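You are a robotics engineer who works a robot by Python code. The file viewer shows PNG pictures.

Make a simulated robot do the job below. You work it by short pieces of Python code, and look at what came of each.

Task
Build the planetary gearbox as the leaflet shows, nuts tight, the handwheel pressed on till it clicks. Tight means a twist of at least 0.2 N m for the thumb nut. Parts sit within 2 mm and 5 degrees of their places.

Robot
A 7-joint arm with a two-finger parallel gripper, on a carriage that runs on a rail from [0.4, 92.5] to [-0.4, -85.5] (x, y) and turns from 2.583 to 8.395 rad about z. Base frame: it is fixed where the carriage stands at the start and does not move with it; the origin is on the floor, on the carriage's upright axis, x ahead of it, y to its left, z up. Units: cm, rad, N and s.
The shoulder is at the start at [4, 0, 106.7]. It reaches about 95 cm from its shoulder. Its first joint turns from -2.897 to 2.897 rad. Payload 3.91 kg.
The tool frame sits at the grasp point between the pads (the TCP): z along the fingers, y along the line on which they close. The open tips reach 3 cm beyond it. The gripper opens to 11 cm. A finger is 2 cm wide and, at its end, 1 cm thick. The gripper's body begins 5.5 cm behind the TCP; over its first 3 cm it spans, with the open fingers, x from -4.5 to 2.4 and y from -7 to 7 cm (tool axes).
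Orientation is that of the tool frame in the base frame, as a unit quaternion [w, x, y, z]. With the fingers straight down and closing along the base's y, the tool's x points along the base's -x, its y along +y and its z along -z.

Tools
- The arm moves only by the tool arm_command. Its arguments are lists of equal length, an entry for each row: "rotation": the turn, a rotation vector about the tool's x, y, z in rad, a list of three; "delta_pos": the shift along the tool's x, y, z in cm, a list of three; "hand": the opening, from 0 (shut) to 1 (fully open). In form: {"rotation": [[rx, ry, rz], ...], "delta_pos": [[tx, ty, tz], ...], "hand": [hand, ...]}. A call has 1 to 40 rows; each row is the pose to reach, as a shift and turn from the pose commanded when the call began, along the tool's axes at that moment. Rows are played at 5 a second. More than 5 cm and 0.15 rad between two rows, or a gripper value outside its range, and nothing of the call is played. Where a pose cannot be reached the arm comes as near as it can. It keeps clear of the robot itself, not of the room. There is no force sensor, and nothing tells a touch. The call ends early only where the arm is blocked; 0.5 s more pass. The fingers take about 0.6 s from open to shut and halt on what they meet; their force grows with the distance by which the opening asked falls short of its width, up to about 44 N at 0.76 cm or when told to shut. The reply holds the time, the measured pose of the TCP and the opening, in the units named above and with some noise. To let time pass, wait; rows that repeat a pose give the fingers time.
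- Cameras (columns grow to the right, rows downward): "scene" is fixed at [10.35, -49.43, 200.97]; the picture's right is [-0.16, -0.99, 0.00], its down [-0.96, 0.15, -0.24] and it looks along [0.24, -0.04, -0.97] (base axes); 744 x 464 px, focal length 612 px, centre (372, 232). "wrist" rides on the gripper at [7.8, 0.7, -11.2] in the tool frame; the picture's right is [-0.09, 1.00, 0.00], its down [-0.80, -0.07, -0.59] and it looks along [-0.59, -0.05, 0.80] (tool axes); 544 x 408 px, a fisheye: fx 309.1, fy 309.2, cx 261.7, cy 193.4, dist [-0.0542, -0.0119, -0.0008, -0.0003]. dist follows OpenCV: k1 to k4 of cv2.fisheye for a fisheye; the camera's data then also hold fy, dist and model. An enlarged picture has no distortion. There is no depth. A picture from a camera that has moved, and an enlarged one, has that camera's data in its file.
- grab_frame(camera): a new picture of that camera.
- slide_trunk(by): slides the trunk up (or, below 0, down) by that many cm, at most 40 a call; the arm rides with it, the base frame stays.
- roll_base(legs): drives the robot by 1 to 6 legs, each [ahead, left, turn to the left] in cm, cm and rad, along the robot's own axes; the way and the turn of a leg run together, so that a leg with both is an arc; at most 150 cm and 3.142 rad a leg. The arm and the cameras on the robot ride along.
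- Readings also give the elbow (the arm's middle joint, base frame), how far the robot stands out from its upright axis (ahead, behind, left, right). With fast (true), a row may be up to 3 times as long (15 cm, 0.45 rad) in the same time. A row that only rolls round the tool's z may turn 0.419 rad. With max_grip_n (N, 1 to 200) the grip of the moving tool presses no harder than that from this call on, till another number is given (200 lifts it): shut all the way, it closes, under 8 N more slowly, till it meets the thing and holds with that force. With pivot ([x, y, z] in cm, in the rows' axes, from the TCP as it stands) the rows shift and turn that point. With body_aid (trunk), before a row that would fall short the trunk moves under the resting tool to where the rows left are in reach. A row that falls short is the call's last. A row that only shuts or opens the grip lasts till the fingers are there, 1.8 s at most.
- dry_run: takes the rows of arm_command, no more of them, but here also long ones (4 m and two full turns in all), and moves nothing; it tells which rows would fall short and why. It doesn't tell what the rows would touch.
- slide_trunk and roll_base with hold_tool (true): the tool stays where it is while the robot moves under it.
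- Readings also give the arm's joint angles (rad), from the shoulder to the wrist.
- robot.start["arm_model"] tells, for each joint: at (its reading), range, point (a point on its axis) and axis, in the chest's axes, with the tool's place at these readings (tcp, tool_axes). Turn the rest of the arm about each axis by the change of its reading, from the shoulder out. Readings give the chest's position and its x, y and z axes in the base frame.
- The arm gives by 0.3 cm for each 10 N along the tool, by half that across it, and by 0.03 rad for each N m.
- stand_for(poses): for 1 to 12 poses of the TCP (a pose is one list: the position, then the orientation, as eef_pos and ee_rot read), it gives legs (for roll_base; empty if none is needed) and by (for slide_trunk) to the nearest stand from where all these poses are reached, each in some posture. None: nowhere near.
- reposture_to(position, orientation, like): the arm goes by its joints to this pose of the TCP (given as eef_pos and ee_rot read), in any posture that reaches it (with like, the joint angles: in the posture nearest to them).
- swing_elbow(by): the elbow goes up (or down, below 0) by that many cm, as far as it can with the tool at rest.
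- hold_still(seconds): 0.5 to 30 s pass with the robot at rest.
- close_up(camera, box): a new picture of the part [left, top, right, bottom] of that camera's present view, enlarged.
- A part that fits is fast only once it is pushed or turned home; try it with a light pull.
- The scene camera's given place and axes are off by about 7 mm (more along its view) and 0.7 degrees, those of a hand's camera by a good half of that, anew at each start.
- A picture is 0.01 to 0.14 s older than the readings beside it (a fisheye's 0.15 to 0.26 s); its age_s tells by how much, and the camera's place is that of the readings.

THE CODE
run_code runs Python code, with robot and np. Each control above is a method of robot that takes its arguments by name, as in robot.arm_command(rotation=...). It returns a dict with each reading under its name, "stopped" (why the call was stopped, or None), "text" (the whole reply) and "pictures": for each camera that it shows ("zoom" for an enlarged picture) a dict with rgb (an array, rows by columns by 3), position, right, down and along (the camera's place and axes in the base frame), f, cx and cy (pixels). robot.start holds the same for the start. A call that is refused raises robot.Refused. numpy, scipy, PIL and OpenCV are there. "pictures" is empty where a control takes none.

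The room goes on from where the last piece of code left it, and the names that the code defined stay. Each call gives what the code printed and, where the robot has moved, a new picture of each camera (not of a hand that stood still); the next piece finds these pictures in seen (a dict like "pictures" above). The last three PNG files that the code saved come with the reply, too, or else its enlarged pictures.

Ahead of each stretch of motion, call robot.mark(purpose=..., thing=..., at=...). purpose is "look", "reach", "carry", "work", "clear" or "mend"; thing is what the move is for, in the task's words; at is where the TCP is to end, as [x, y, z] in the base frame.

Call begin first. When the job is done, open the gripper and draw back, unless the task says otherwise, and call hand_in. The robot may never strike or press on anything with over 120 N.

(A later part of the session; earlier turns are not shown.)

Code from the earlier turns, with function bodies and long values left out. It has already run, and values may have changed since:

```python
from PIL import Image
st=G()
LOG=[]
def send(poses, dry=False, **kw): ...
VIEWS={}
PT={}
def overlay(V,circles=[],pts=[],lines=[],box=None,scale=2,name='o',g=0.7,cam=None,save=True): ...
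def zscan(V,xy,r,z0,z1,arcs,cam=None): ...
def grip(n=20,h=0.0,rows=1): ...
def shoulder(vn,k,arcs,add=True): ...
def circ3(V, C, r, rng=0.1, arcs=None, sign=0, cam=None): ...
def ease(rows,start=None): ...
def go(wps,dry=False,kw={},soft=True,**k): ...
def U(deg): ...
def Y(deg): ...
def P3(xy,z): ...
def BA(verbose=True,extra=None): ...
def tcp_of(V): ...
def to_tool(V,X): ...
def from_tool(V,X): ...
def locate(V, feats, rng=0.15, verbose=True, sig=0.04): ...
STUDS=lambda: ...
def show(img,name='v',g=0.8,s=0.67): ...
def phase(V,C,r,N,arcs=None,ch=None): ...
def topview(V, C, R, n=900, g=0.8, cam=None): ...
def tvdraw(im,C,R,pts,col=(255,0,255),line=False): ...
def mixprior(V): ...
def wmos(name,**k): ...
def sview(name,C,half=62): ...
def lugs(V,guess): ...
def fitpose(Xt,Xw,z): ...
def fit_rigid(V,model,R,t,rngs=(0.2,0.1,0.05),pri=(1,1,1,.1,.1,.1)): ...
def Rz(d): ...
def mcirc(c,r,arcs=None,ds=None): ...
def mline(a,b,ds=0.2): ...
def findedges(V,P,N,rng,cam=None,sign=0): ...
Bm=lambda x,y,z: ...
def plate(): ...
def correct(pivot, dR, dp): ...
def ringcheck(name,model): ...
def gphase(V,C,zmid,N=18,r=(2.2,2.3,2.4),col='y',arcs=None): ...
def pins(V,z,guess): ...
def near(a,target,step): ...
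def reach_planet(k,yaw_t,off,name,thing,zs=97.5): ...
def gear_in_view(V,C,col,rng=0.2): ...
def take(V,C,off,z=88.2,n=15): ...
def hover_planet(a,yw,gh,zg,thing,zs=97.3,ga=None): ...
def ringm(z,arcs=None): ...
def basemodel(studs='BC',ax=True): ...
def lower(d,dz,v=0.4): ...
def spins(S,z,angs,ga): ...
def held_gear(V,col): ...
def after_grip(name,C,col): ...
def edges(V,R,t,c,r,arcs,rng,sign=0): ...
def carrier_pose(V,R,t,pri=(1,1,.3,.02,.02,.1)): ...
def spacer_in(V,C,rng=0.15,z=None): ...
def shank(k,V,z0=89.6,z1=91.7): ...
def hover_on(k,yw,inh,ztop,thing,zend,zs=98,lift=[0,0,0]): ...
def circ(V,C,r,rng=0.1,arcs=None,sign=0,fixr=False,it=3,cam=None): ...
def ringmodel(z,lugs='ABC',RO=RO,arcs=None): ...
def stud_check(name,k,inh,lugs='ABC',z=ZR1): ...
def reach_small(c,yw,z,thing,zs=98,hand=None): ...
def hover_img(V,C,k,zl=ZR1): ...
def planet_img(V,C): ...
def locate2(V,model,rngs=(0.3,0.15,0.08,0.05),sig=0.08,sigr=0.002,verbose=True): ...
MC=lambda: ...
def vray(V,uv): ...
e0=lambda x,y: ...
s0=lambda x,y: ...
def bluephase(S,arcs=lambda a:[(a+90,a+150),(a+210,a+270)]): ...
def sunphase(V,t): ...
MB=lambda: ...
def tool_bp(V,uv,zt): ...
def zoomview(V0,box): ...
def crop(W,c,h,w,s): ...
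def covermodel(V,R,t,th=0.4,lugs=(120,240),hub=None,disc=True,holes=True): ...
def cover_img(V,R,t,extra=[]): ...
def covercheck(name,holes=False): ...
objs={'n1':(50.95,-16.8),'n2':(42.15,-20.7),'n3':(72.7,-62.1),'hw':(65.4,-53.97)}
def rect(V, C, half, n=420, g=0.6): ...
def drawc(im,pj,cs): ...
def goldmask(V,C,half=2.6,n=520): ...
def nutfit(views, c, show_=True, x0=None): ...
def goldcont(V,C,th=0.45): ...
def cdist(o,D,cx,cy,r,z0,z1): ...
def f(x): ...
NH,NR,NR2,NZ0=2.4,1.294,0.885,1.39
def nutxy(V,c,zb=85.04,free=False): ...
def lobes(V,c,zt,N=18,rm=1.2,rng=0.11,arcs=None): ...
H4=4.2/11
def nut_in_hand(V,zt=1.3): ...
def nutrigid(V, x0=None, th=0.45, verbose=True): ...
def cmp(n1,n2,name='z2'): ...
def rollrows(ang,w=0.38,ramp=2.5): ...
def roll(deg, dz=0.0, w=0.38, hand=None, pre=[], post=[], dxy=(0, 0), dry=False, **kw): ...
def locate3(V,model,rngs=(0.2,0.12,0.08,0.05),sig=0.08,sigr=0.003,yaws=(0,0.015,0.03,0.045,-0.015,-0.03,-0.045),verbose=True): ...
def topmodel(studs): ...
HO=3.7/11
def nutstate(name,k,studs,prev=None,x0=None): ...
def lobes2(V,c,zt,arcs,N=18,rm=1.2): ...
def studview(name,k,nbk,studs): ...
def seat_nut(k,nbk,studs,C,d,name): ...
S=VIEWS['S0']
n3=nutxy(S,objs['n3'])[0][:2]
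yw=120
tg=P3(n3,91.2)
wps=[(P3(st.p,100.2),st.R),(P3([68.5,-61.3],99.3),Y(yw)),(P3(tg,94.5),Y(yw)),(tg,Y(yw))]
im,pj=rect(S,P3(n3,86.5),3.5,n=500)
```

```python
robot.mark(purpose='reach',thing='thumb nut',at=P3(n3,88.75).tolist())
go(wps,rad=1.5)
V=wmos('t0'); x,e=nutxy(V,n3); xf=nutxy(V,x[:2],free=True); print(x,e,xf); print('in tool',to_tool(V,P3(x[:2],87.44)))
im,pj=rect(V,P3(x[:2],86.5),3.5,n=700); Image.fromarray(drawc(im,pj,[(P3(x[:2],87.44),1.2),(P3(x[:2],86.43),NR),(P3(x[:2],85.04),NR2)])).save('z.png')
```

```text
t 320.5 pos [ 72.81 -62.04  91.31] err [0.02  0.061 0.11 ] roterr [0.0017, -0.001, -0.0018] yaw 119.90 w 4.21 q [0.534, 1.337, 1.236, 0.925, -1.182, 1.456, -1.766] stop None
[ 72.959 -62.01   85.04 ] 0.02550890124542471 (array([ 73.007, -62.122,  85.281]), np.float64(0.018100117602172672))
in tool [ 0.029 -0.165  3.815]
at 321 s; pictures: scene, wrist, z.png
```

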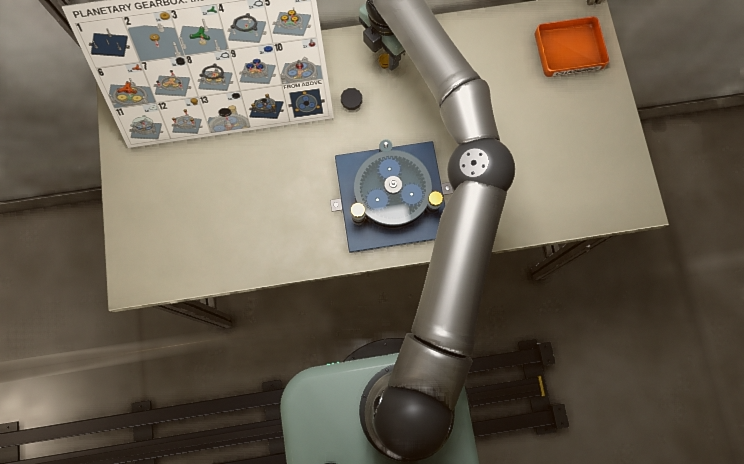

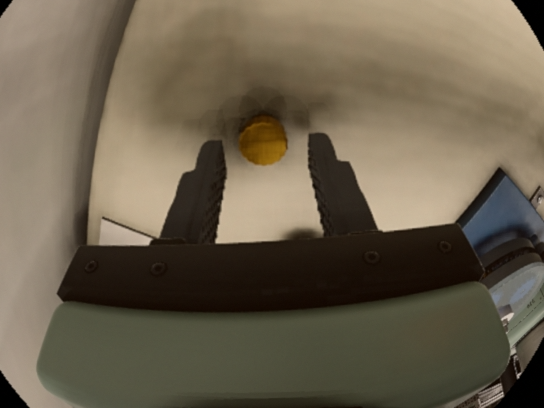

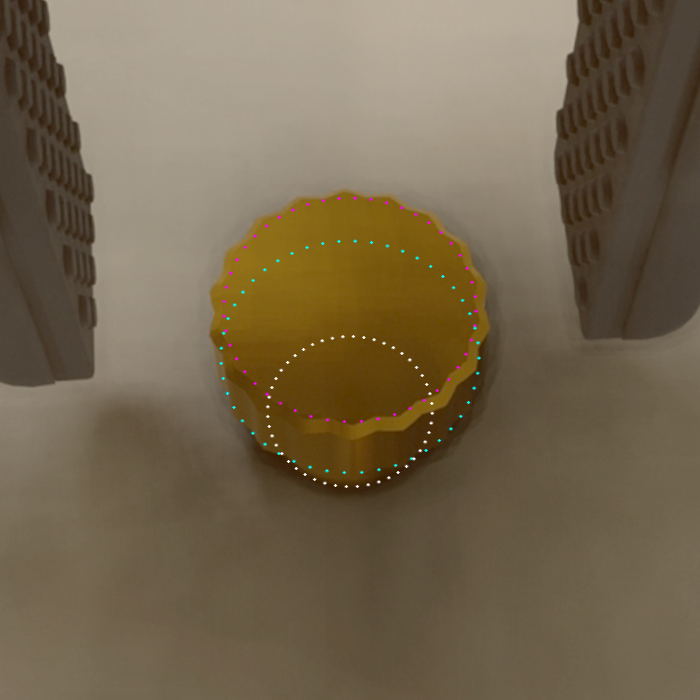

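```python
take(V,P3([72.98,-62.06],87.44),0.0,z=88.75,n=20)
V=wmos('t1'); x,e=nutxy(V,x[:2]); xf=nutxy(V,x[:2],free=True); print(x,e,xf); nb3=to_tool(V,P3(x[:2],85.04)); print('foot in tool',nb3,to_tool(V,xf[0]))
cmp('r1','t1')
yw=200; R=Y(yw); tg=P3(PT['stA'],95.55)-R@nb3
wps=[(P3(st.p+[-0.5,0,0],92),st.R),(P3([62,-61],99.6),Y(155)),(P3(tg,99.9),R),(tg,R)]
go(wps,rad=1.5,dry=True)
```

```text
t 321.8 pos [ 73.01 -62.05  88.76] err [0.04 0.04 0.01] roterr [0.0017, -0.001, -0.0018] yaw 119.90 w 4.21 q [0.527, 1.367, 1.213, 0.92, -1.187, 1.421, -1.768] stop None
t 323.5 pos [ 73.   -62.05  88.76] err [0.03 0.04 0.01] roterr [0.0017, -0.001, -0.0018] yaw 119.90 w 2.52 q [0.527, 1.367, 1.213, 0.92, -1.187, 1.421, -1.768] stop None
[ 73.02  -62.097  85.04 ] 0.0385707218817844 (array([ 73.068, -62.196,  85.225]), np.float64(0.03534092733131544))
foot in tool [ 0.042 -0.014  3.715] [ 0.153 -0.006  3.53 ]
every row is in reach
at 324 s; pictures: scene, wrist, z2.png
```

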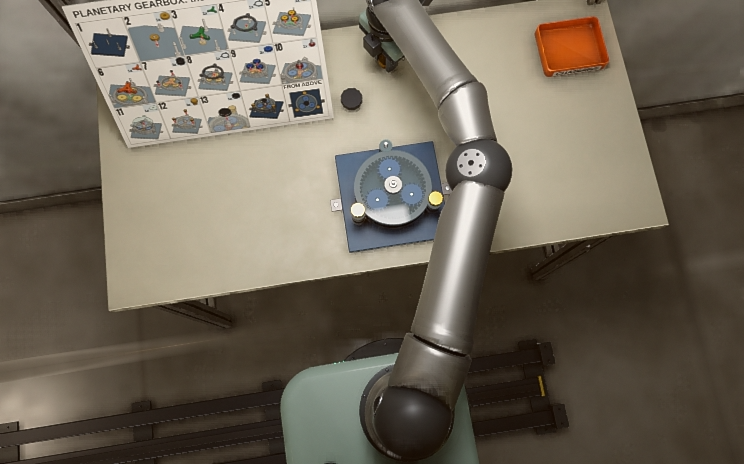

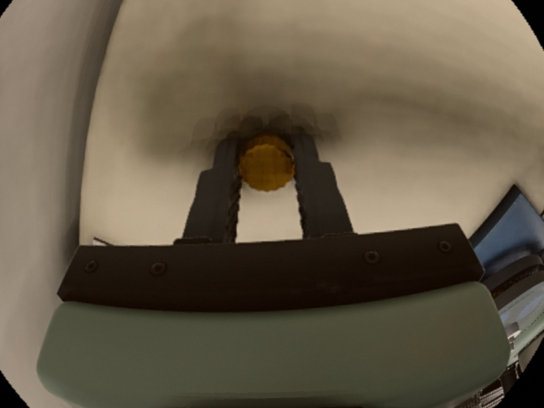

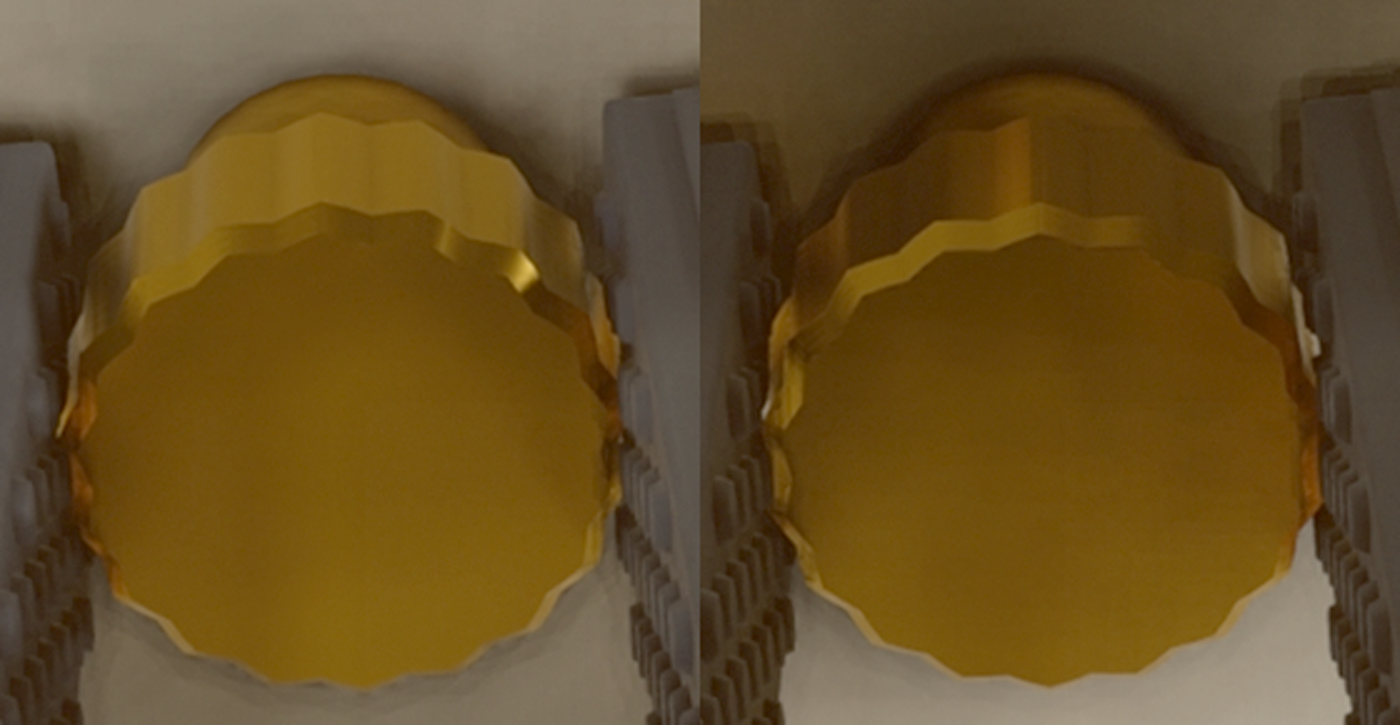

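```python
nb3=np.array([0.03,0.0,3.69])
robot.mark(purpose='carry',thing='thumb nut',at=(PT['stA']+[0,0,3.2]).tolist())
go(wps,rad=1.5)
V,C,d=studview('t2','A',nb3,'A'); cmp('t1','t2')
```

```text
t 326.9 pos [ 52.36 -58.73  99.2 ] err [ 0.032  0.002 -0.065] roterr [-0.0007, 0.0039, -0.0013] yaw -160.08 w 2.51 q [1.025, 1.155, 1.576, 1.848, -1.166, 1.47, -2.686] stop None
 loc 29.8 [(99, 0.4), (95, 0.1), (4, 0.7), (49, 0.1), (58, 0.8), (71, 1.2)] 
  tcp [ 52.292 -58.653  99.237] tcp-cmd [-0.036  0.079 -0.028] rot-cmd [-0.0095, 0.0029, 0.0011]
stud [-0.007  0.016  0.   ] 0.30686277241995735 0.0048565496442508765
foot->stud [ 0.047 -0.011 -2.6  ] [ 0.054  0.014 -2.6  ]
at 327 s; pictures: scene, wrist, o.png, z2.png
```

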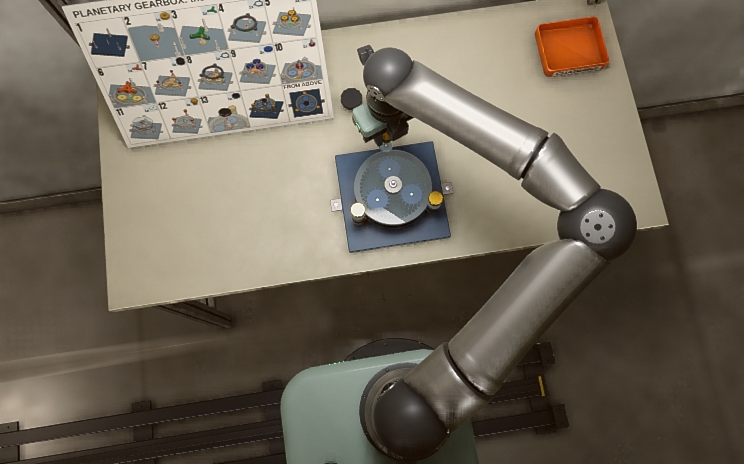

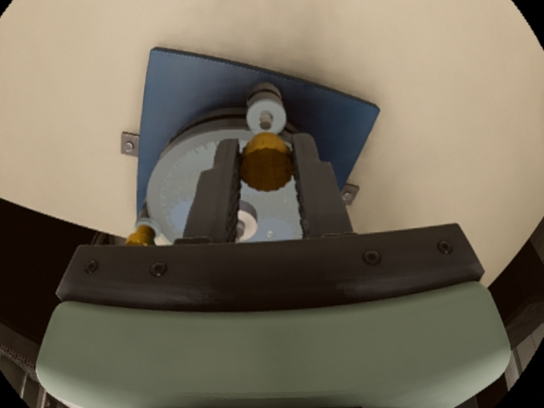

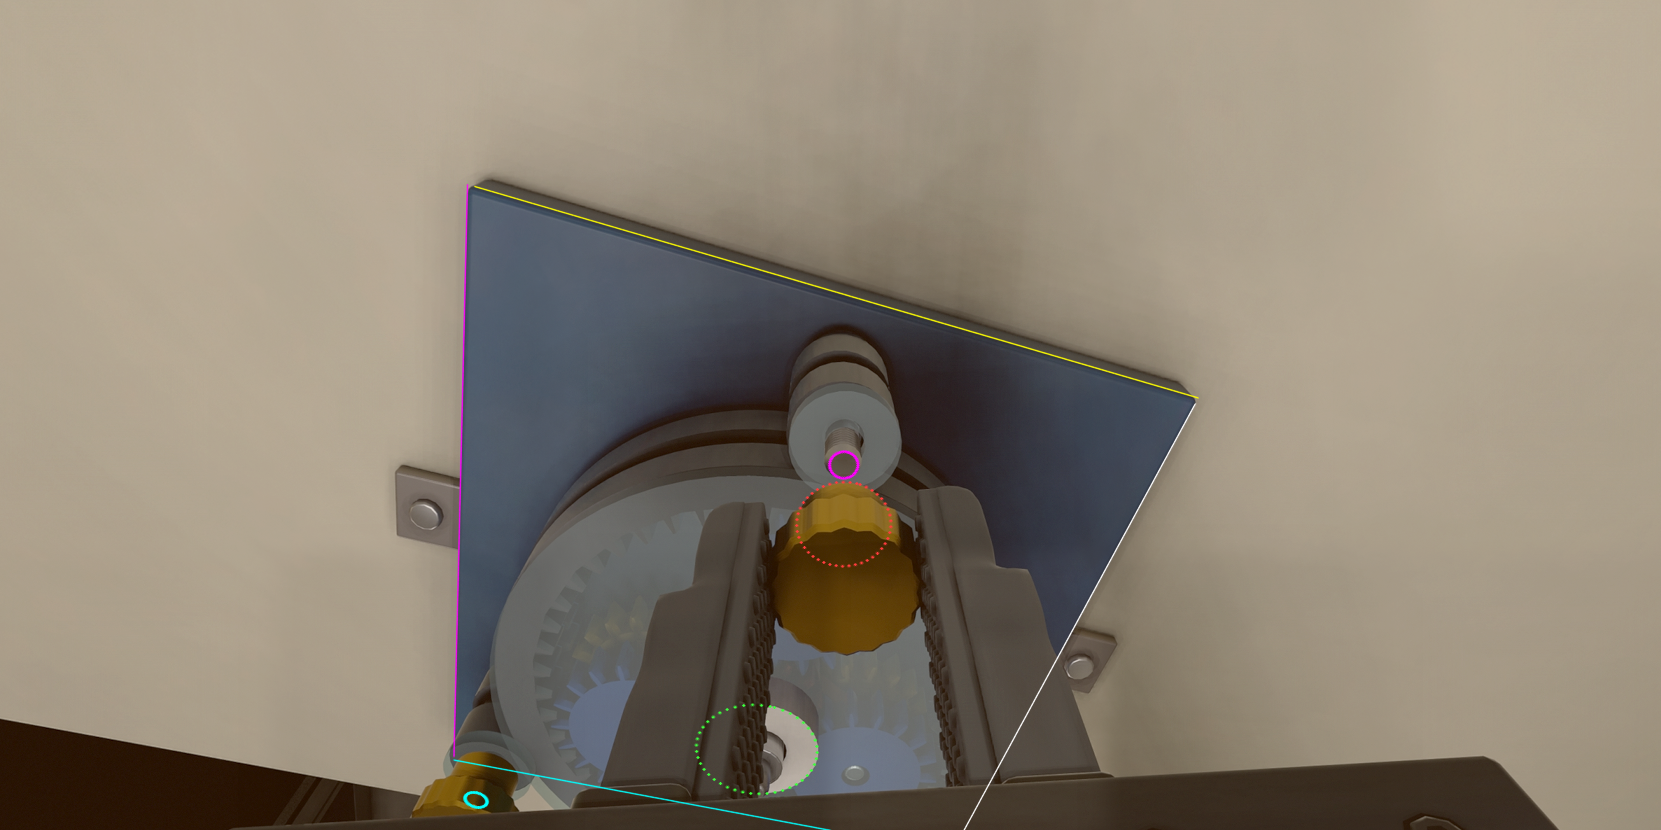

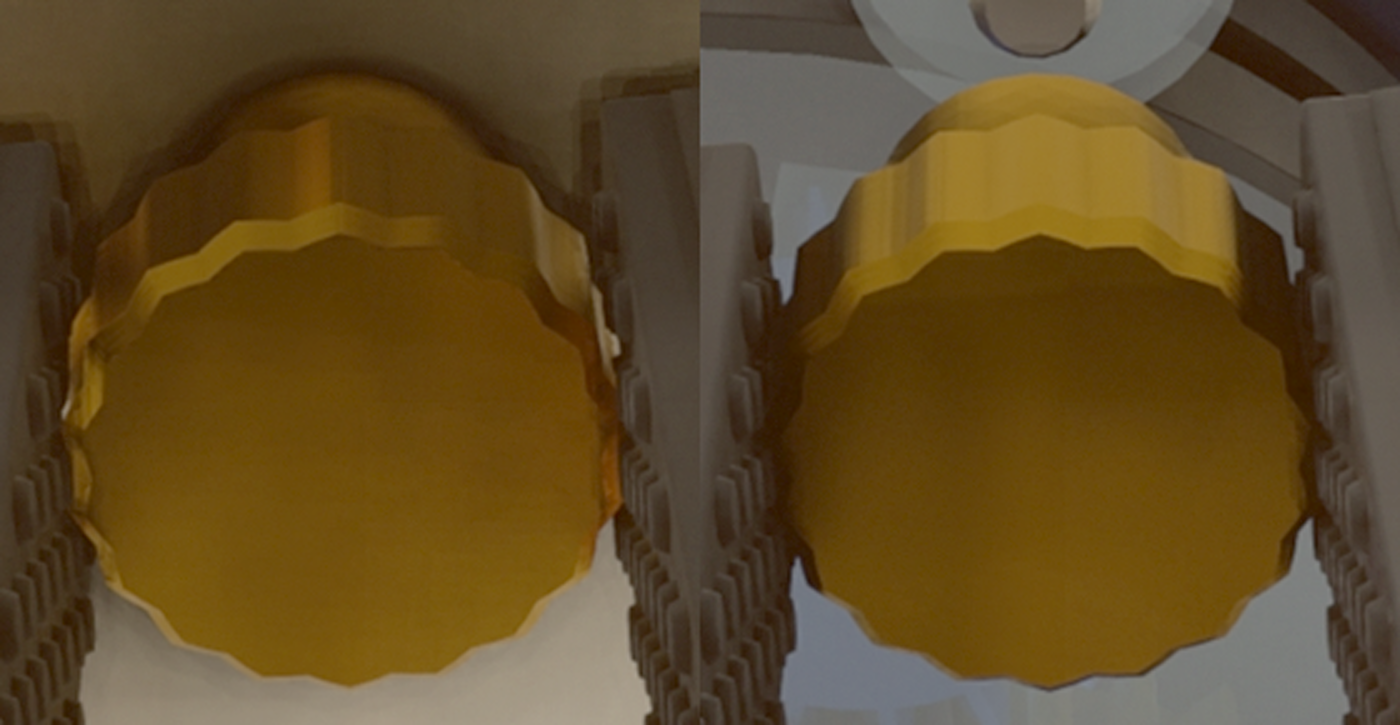

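```python
seat_nut('A',nb3,'',C,d,'t3')
V=nutstate('t4','A','')
roll(340,dz=0.12,dry=True)
```

```text
t 328.0 pos [ 52.44 -58.87  96.92] err [ 0.061 -0.121 -0.017] roterr [0.0002, 0.003, 0.0006] yaw -159.96 w 2.51 q [1.025, 1.194, 1.548, 1.869, -1.206, 1.44, -2.672] stop None
 loc 22.7 [(99, 0.4), (94, 0.4), (0, None), (48, 0.2), (30, 0.7)] 
  tcp [ 52.293 -58.638  97.105] tcp-cmd [-0.086  0.112  0.168] rot-cmd [-0.0083, 0.0, 0.0002]
foot-stud [-0.043  0.049  0.468]
t 329.3 pos [ 52.51 -58.81  96.13] err [ 0.095 -0.019  0.213] roterr [0.0029, -0.0006, -0.0033] yaw -160.19 w 2.51 q [1.021, 1.199, 1.536, 1.874, -1.218, 1.426, -2.669] stop None
 loc 23.9 [(99, 0.1), (95, 0.1), (0, None), (48, 0.2), (13, 1.1)] 
  tcp [ 52.408 -58.667  96.133] tcp-cmd [-0.007  0.124  0.216] rot-cmd [-0.0048, -0.0009, 0.0003]
foot-stud [ 0.076  0.033 -0.505]
 loc 23.9 [(99, 0.1), (95, 0.0), (0, None), (48, 0.2), (13, 1.2)] 
  tcp [ 52.407 -58.677  96.135] tcp-cmd [-0.008  0.114  0.218] rot-cmd [-0.0042, -0.001, 0.0002]
 nut top z 94.76 foot-cover 0.40 phase 16.8 phase-yaw -3.3 score 0.048 yaw -159.99 top in tool [-0.05   0.012  1.375]
every row is in reach
at 329 s; pictures: scene, wrist, z2.png
```

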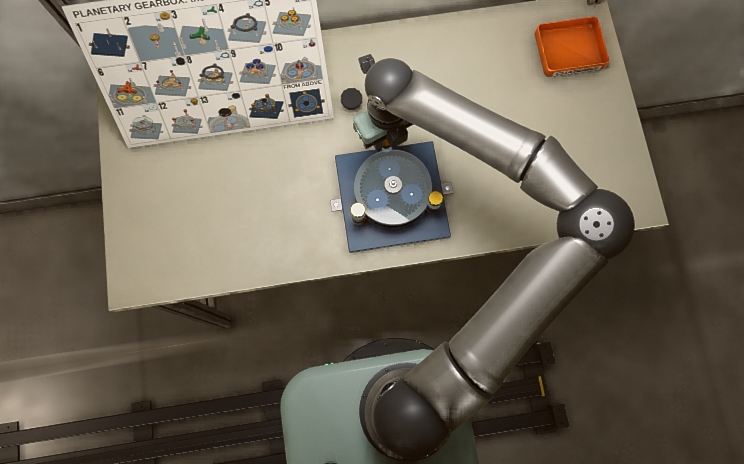

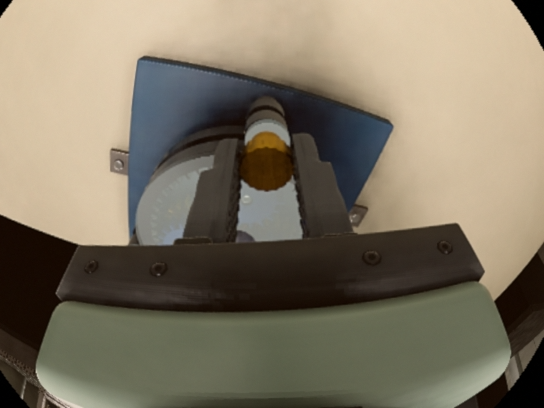

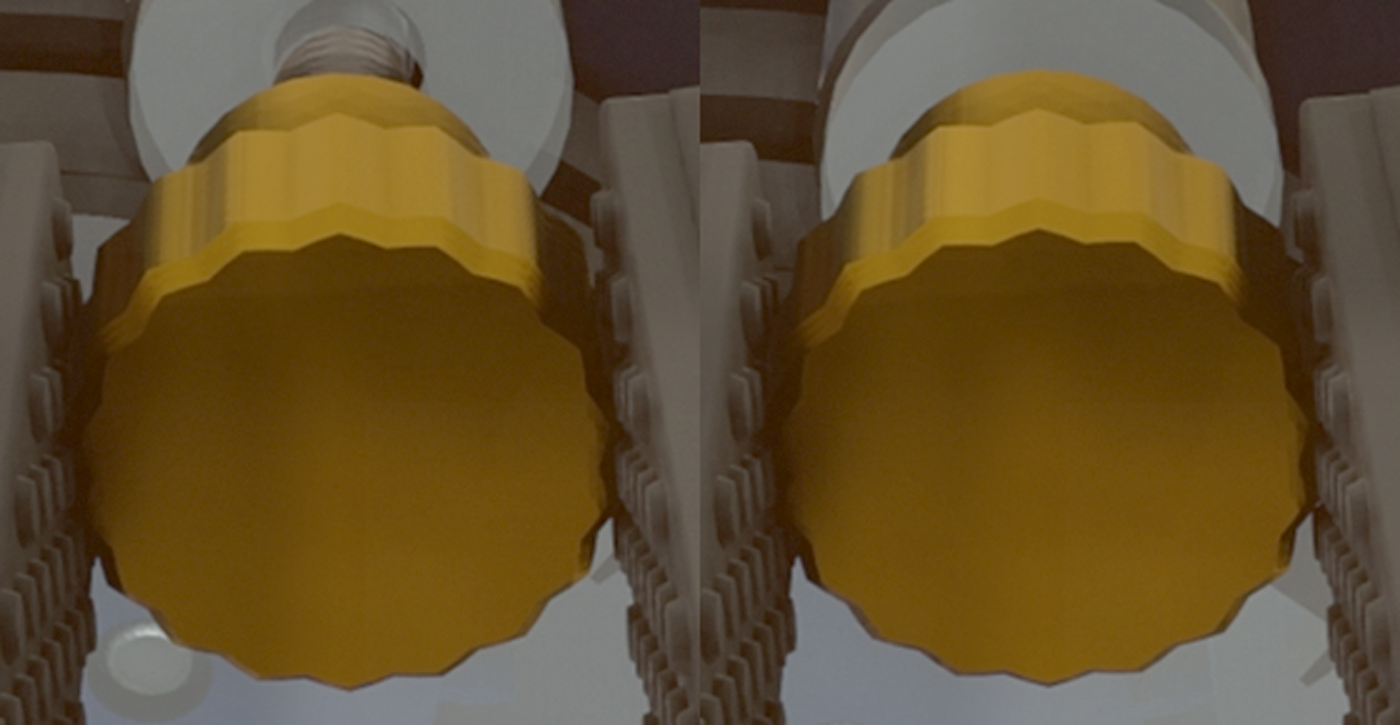

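```python
robot.mark(purpose='work',thing='thumb nut',at=(st.p-[0,0,0.4]).tolist())
roll(340,dz=0.08,w=0.36,post=[0.0])
V=nutstate('t5','A','','t4')
```

```text
t 333.7 pos [ 52.45 -58.68  95.99] err [0.035 0.111 0.153] roterr [0.0027, -0.0056, -0.0003] yaw -140.01 w 2.51 q [0.476, 0.513, 0.487, 1.878, -0.311, 0.822, 2.613] stop None
   ['elbow: [23.75, -62.91, 138.28]', "joints allow a turn about the tool's z of: [1.571, -6.283]"]
 loc 22.5 [(99, 0.2), (98, 0.2), (2, 0.6), (24, 0.2), (36, 1.0)] 
  tcp [ 52.381 -58.642  95.935] tcp-cmd [-0.034  0.149  0.098] rot-cmd [-0.0083, -0.0023, 0.0055]
 nut top z 94.60 foot-cover 0.24 phase 14.5 phase-yaw -5.8 score 0.045 yaw -139.68 top in tool [-0.052  0.033  1.335]
at 334 s; pictures: scene, wrist, z2.png
```

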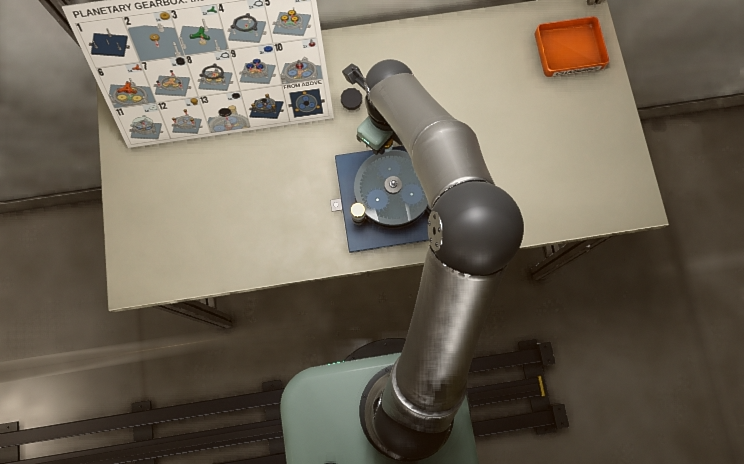

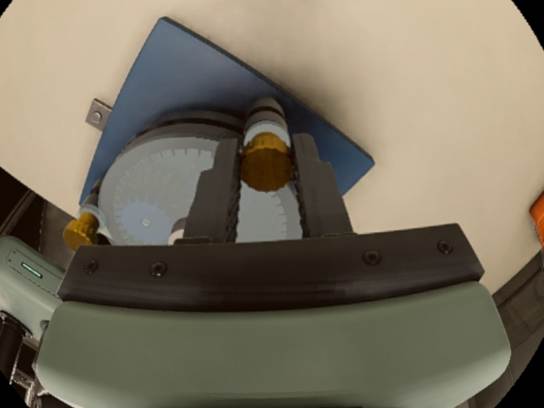

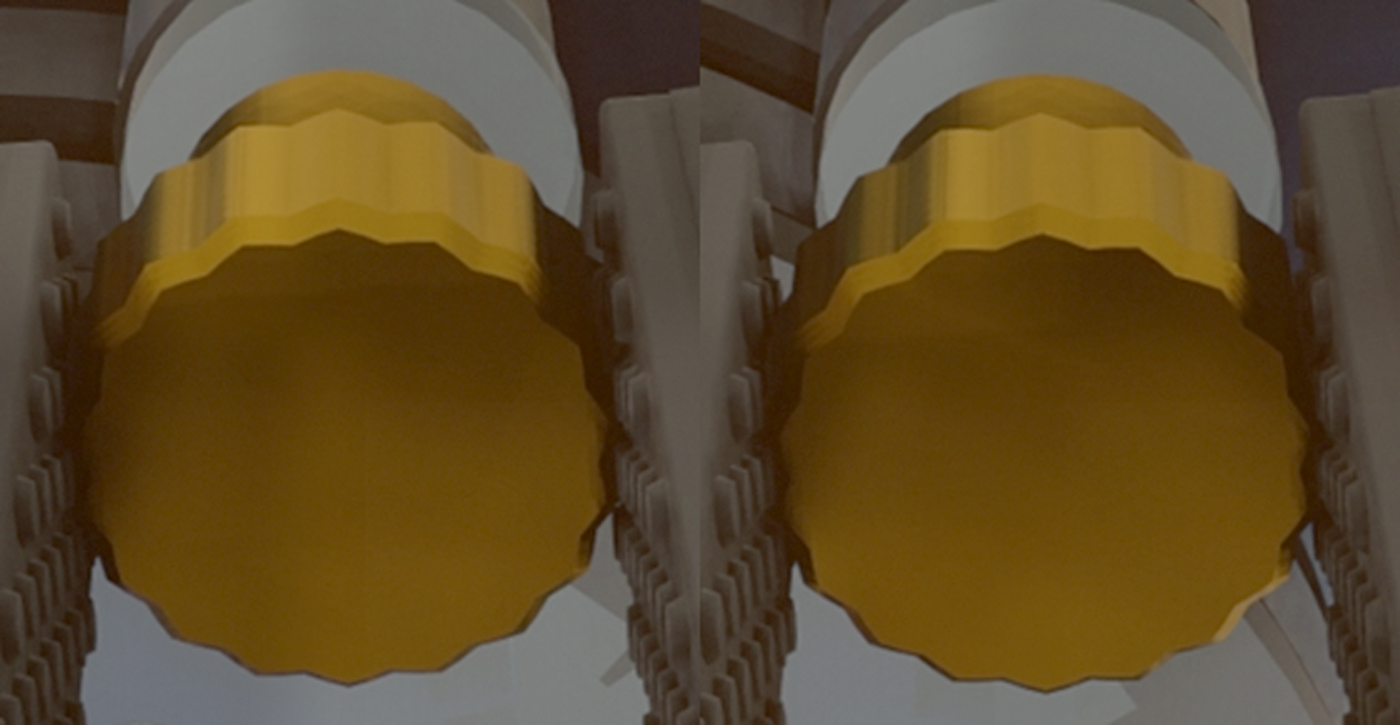

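```python
roll(-340,w=0.41,hand=HO,pre=[HO],post=[0.0])
V=nutstate('t6','A','')
roll(370,dz=0.13,w=0.38,post=[0.0])
V=nutstate('t7','A','','t6')
```

```text
t 339.1 pos [ 52.4  -58.73  95.75] err [-0.015  0.061 -0.087] roterr [-0.0053, -0.0, 0.0026] yaw -159.85 w 2.51 q [1.019, 1.203, 1.534, 1.876, -1.227, 1.429, -2.665] stop None
   ['elbow: [25.59, -82.66, 120.1]', "joints allow a turn about the tool's z of: [6.283, -0.349]"]
 loc 23.3 [(99, 0.2), (95, 0.1), (0, None), (47, 0.1), (1, 0.0)] 
  tcp [ 52.345 -58.782  95.744] tcp-cmd [-0.069  0.009 -0.093] rot-cmd [-0.004, -0.0026, 0.002]
 nut top z 94.66 foot-cover 0.30 phase 15.8 phase-yaw -4.4 score 0.046 yaw -159.89 top in tool [ 0.042 -0.066  1.084]
t 343.6 pos [ 52.39 -58.72  95.65] err [-0.025  0.07  -0.057] roterr [0.003, -0.0013, -0.0023] yaw -170.13 w 2.51 q [0.255, 0.48, 0.204, 1.881, -0.12, 0.791, 2.983] stop None
   ['elbow: [24.06, -58.87, 138.46]', "joints allow a turn about the tool's z of: [1.047, -6.283]"]
 loc 23.5 [(99, 0.1), (82, 0.1), (0, None), (63, 0.1), (0, None)] 
  tcp [ 52.347 -58.755  95.586] tcp-cmd [-0.068  0.036 -0.121] rot-cmd [-0.0002, -0.0043, 0.0064]
 nut top z 94.52 foot-cover 0.16 phase 6.8 phase-yaw -3.6 score 0.058 yaw -169.63 top in tool [ 0.022 -0.042  1.066]
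at 344 s; pictures: scene, wrist, z2.png
```

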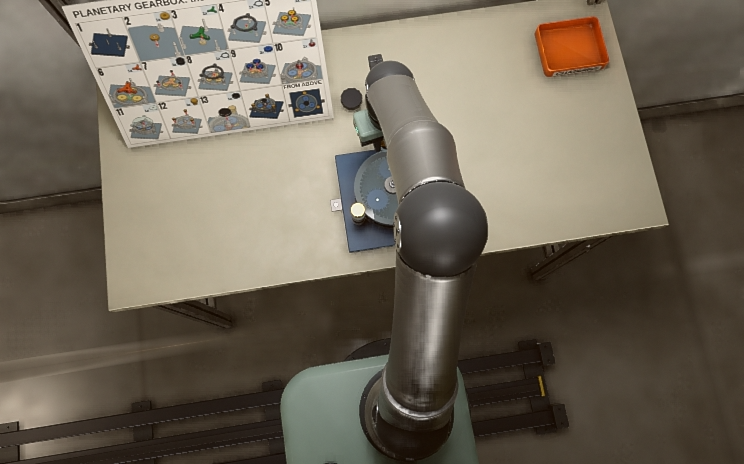

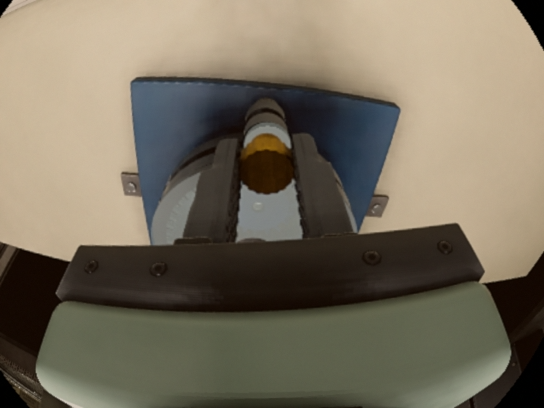

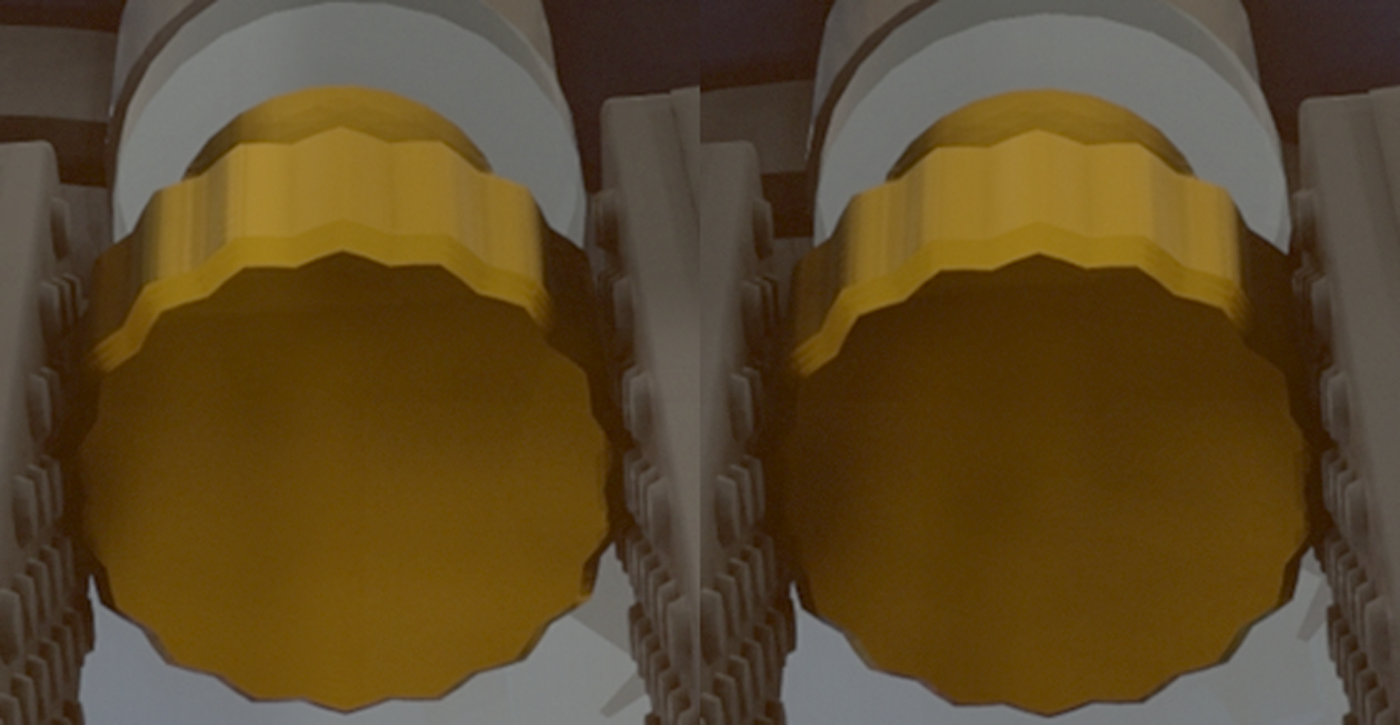

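```python
roll(-370,w=0.41,hand=HO,pre=[HO],post=[0.0],max_grip_n=44)
V=nutstate('t8','A','')
roll(370,dz=0.13,w=0.36,post=[0.0])
V=nutstate('t9','A','','t8')
```

```text
t 348.6 pos [ 52.45 -58.77  95.73] err [0.035 0.02  0.023] roterr [-0.0014, 0.0007, 0.0049] yaw -159.72 w 2.5 q [1.012, 1.105, 1.445, 1.88, -1.147, 1.325, -2.71] stop None
   ['elbow: [24.78, -81.31, 123.57]', "joints allow a turn about the tool's z of: [6.283, -0.349]"]
 loc 23.4 [(99, 0.2), (95, 0.1), (0, None), (48, 0.2), (0, None)] 
  tcp [ 52.263 -58.71   95.647] tcp-cmd [-0.152  0.08  -0.06 ] rot-cmd [-0.0083, 0.0009, 0.0066]
 nut top z 94.50 foot-cover 0.14 phase 4.2 phase-yaw 3.9 score 0.052 yaw -159.62 top in tool [0.1   0.028 1.147]
t 353.3 pos [ 52.38 -58.75  95.52] err [-0.034  0.04  -0.057] roterr [-0.003, -0.0018, -0.0023] yaw -170.13 w 2.5 q [0.131, 0.475, 0.051, 1.883, -0.03, 0.787, 2.902] stop None
   ['elbow: [24.53, -56.94, 138.78]', "joints allow a turn about the tool's z of: [1.047, -6.283]"]
 loc 23.4 [(99, 0.1), (82, 0.1), (0, None), (64, 0.1), (0, None)] 
  tcp [ 52.253 -58.778  95.53 ] tcp-cmd [-0.161  0.012 -0.047] rot-cmd [-0.004, -0.0026, 0.003]
 nut top z 94.40 foot-cover 0.04 phase 16.2 phase-yaw 6.1 score 0.056 yaw -169.83 top in tool [ 0.12  -0.052  1.13 ]
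at 353 s; pictures: scene, wrist, z2.png
```

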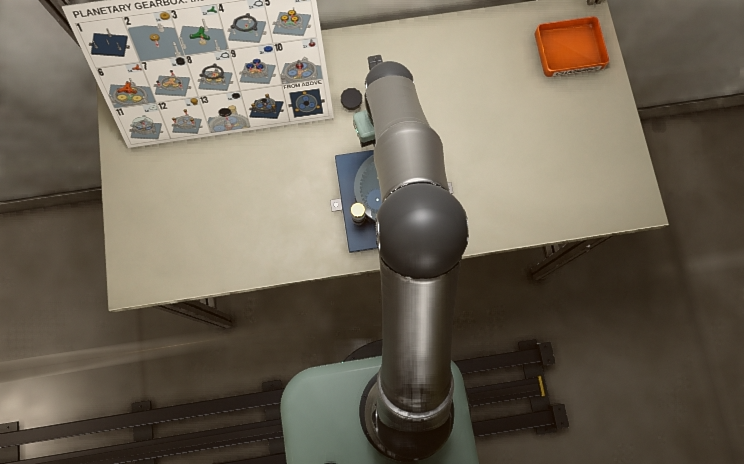

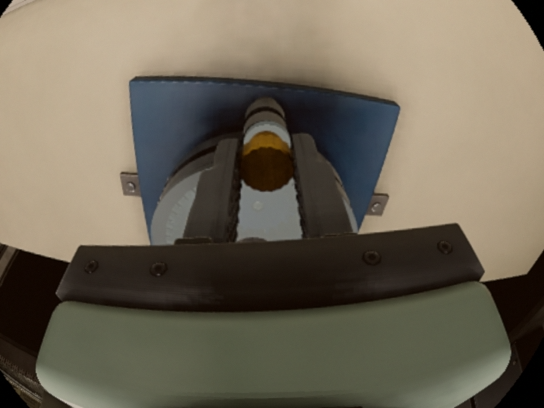

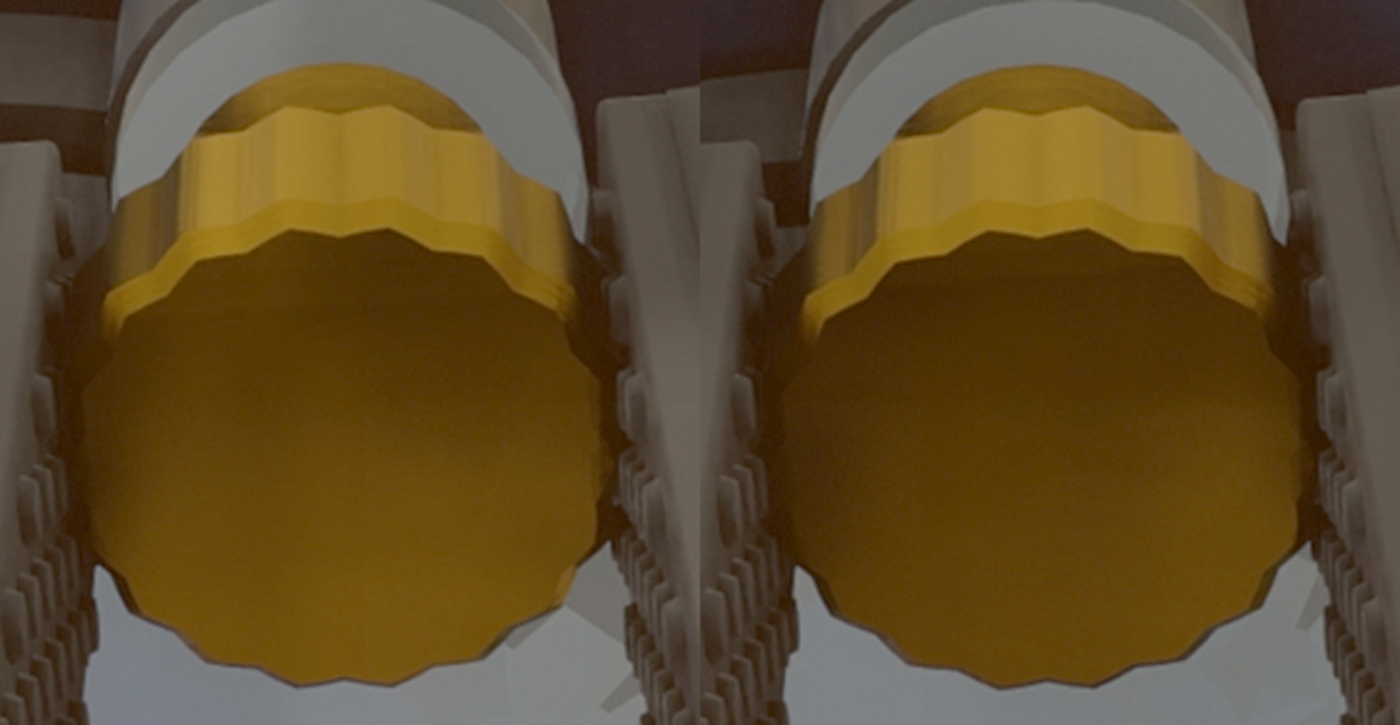

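```python
roll(-240,w=0.41,hand=HO,pre=[HO],post=[0.0])
V=nutstate('t10','A','')
roll(110,dz=0.03,w=0.28,post=[0.0])
V=nutstate('t11','A','','t10')
```

```text
t 357.4 pos [ 52.5  -58.85  95.53] err [ 0.086 -0.06  -0.047] roterr [-0.0001, 0.0014, 0.0009] yaw 70.05 w 2.5 q [0.833, 0.712, 0.998, 1.88, -0.723, 0.967, -0.724] stop None
   ['elbow: [23.92, -71.57, 134.23]', "joints allow a turn about the tool's z of: [5.236, -2.618]"]
 loc 17.5 [(68, 0.4), (22, 0.2), (0, None), (0, None), (126, 0.2)] 
  tcp [ 52.337 -58.788  95.624] tcp-cmd [-0.077  0.002  0.047] rot-cmd [-0.0066, 0.0001, -0.0003]
 nut top z 94.46 foot-cover 0.10 phase 18.8 phase-yaw 8.8 score 0.050 yaw 69.98 top in tool [-0.09   0.002  1.164]
t 359.7 pos [ 52.36 -58.81  95.53] err [-0.054 -0.02  -0.017] roterr [0.0027, 0.0016, 0.0085] yaw -39.52 w 2.49 q [0.534, 0.539, 0.564, 1.88, -0.372, 0.831, 0.909] stop None
   ['elbow: [23.86, -63.98, 137.88]', "joints allow a turn about the tool's z of: [3.316, -4.538]"]
 loc 17.8 [(58, 0.2), (1, 2.7), (0, None), (28, 0.1), (126, 0.3)] 
  tcp [ 52.309 -58.637  95.584] tcp-cmd [-0.105  0.152  0.037] rot-cmd [0.003, -0.0081, 0.0204]
 nut top z 94.40 foot-cover 0.04 phase 4.8 phase-yaw 3.6 score 0.045 yaw -38.83 top in tool [-0.085 -0.03   1.183]
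at 360 s; pictures: scene, wrist, z2.png
```

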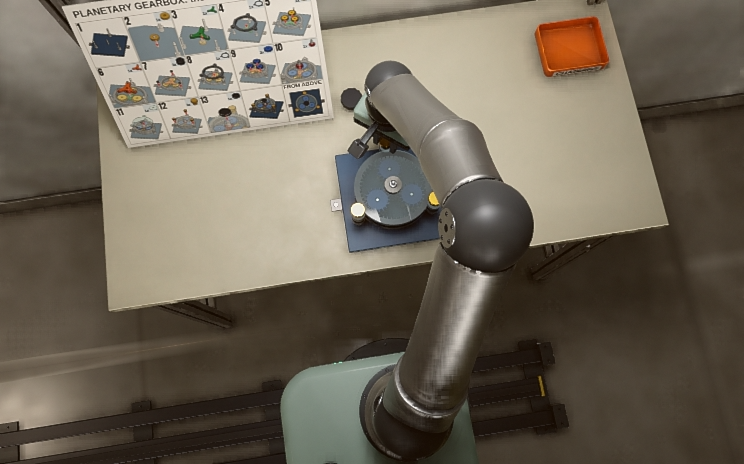

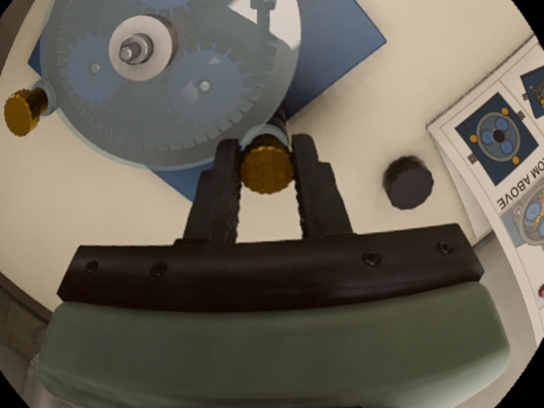

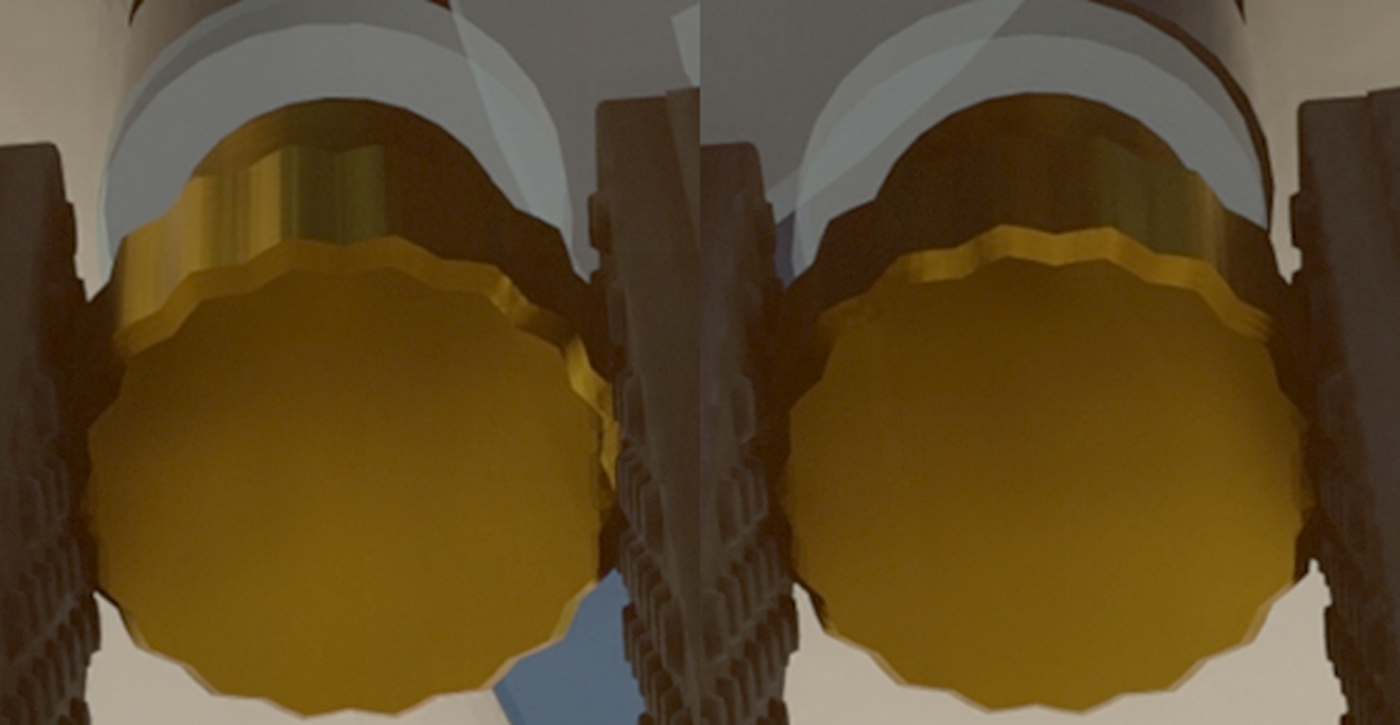

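```python
roll(30,w=0.16,post=[0.0])
V=nutstate('t12','A','','t11')
print(LOG[-1]['q'])
```

```text
t 361.2 pos [ 52.41 -58.74  95.58] err [-0.004  0.05   0.033] roterr [0.0001, 0.0018, 0.0036] yaw -69.80 w 2.49 q [0.443, 0.515, 0.443, 1.878, -0.286, 0.813, 1.367] stop None
   ['elbow: [23.68, -62.39, 138.13]', "joints allow a turn about the tool's z of: [2.793, -5.061]"]
 loc 16.2 [(64, 0.3), (0, None), (0, None), (9, 0.4), (126, 0.3)] 
  tcp [ 52.358 -58.738  95.565] tcp-cmd [-0.056  0.052  0.018] rot-cmd [-0.0014, -0.0069, 0.0054]
 nut top z 94.40 foot-cover 0.04 phase 3.5 phase-yaw -6.8 score 0.054 yaw -69.69 top in tool [0.027 0.01  1.165]
[0.443, 0.515, 0.443, 1.878, -0.286, 0.813, 1.367]
at 361 s; pictures: scene, wrist, z2.png
```

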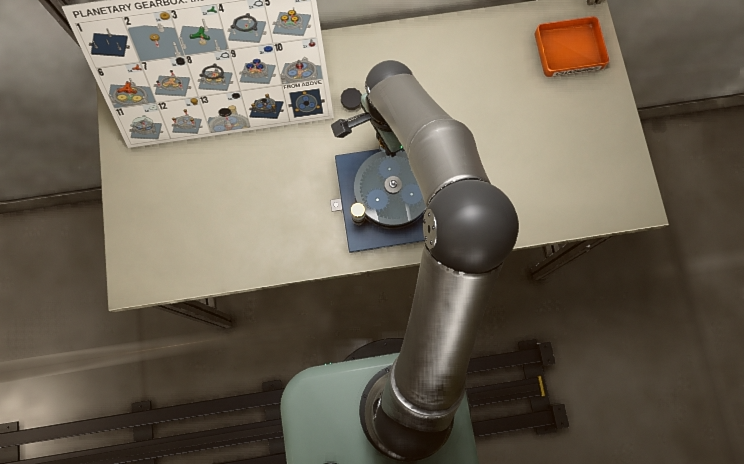

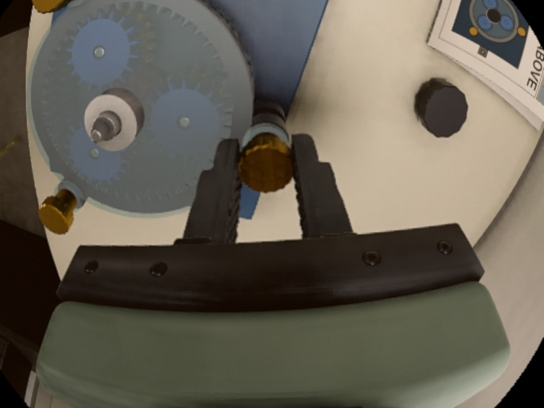

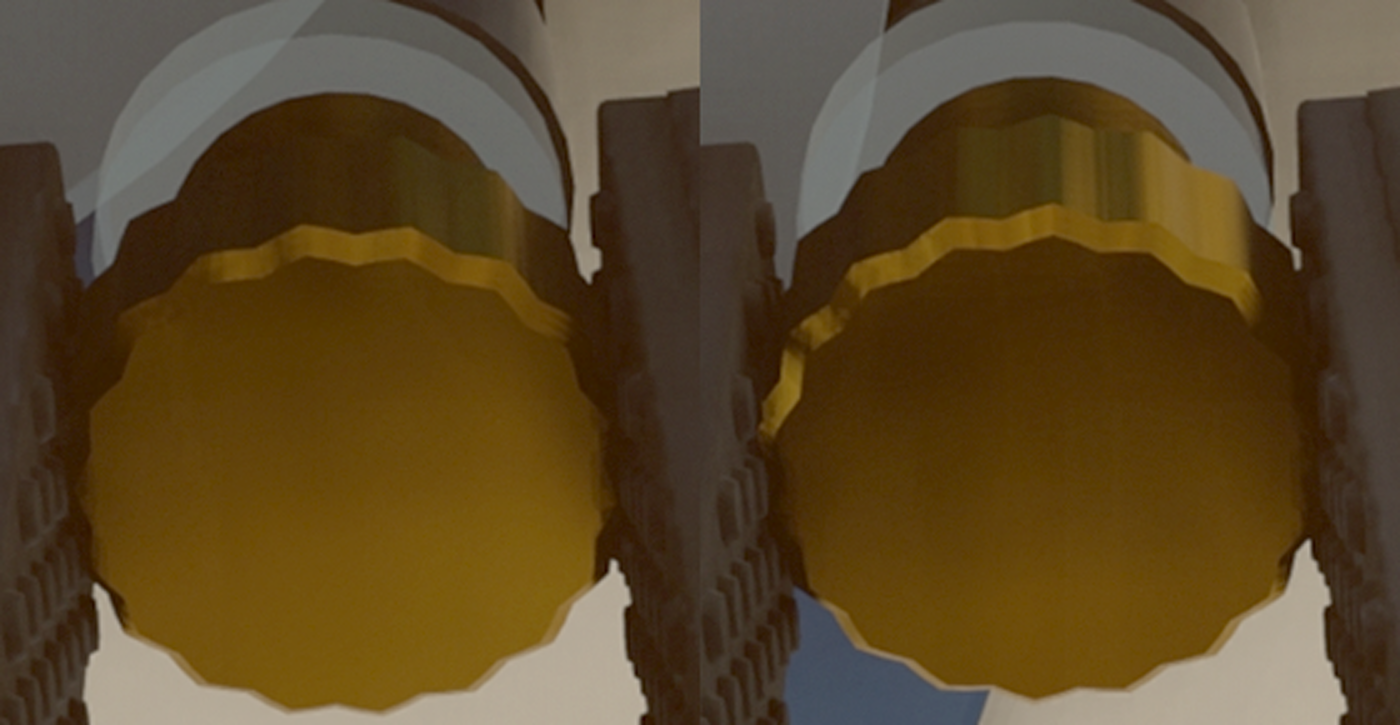

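```python
hw=np.array([65.4,-53.97])
r=robot.close_up(camera='wrist',box=[400,66,484,150]); Zp=r['pictures']['zoom']
Vz=zoomview(VIEWS['t12'],[400,66,484,150]); VIEWS['t12z']=Vz
ims=[rect(Vv,P3(hw,86.3),3.6,n=560,g=0.5)[0] for Vv in [VIEWS['t11'],Vz,VIEWS['S0']]]
ims2=[rect(VIEWS[n],P3(hw,86.3),3.6,n=560,g=0.5)[0] for n in ['g0','m2','t12']]
Image.fromarray(np.vstack([np.hstack(ims),np.hstack(ims2)])).save('z.png')
S=sview('Sleaf',P3([69,-38],95),half=62); show(S['rgb'],'leaf',g=0.9,s=1.8)
```

```text
at 361 s; pictures: z.png, leaf.png
```

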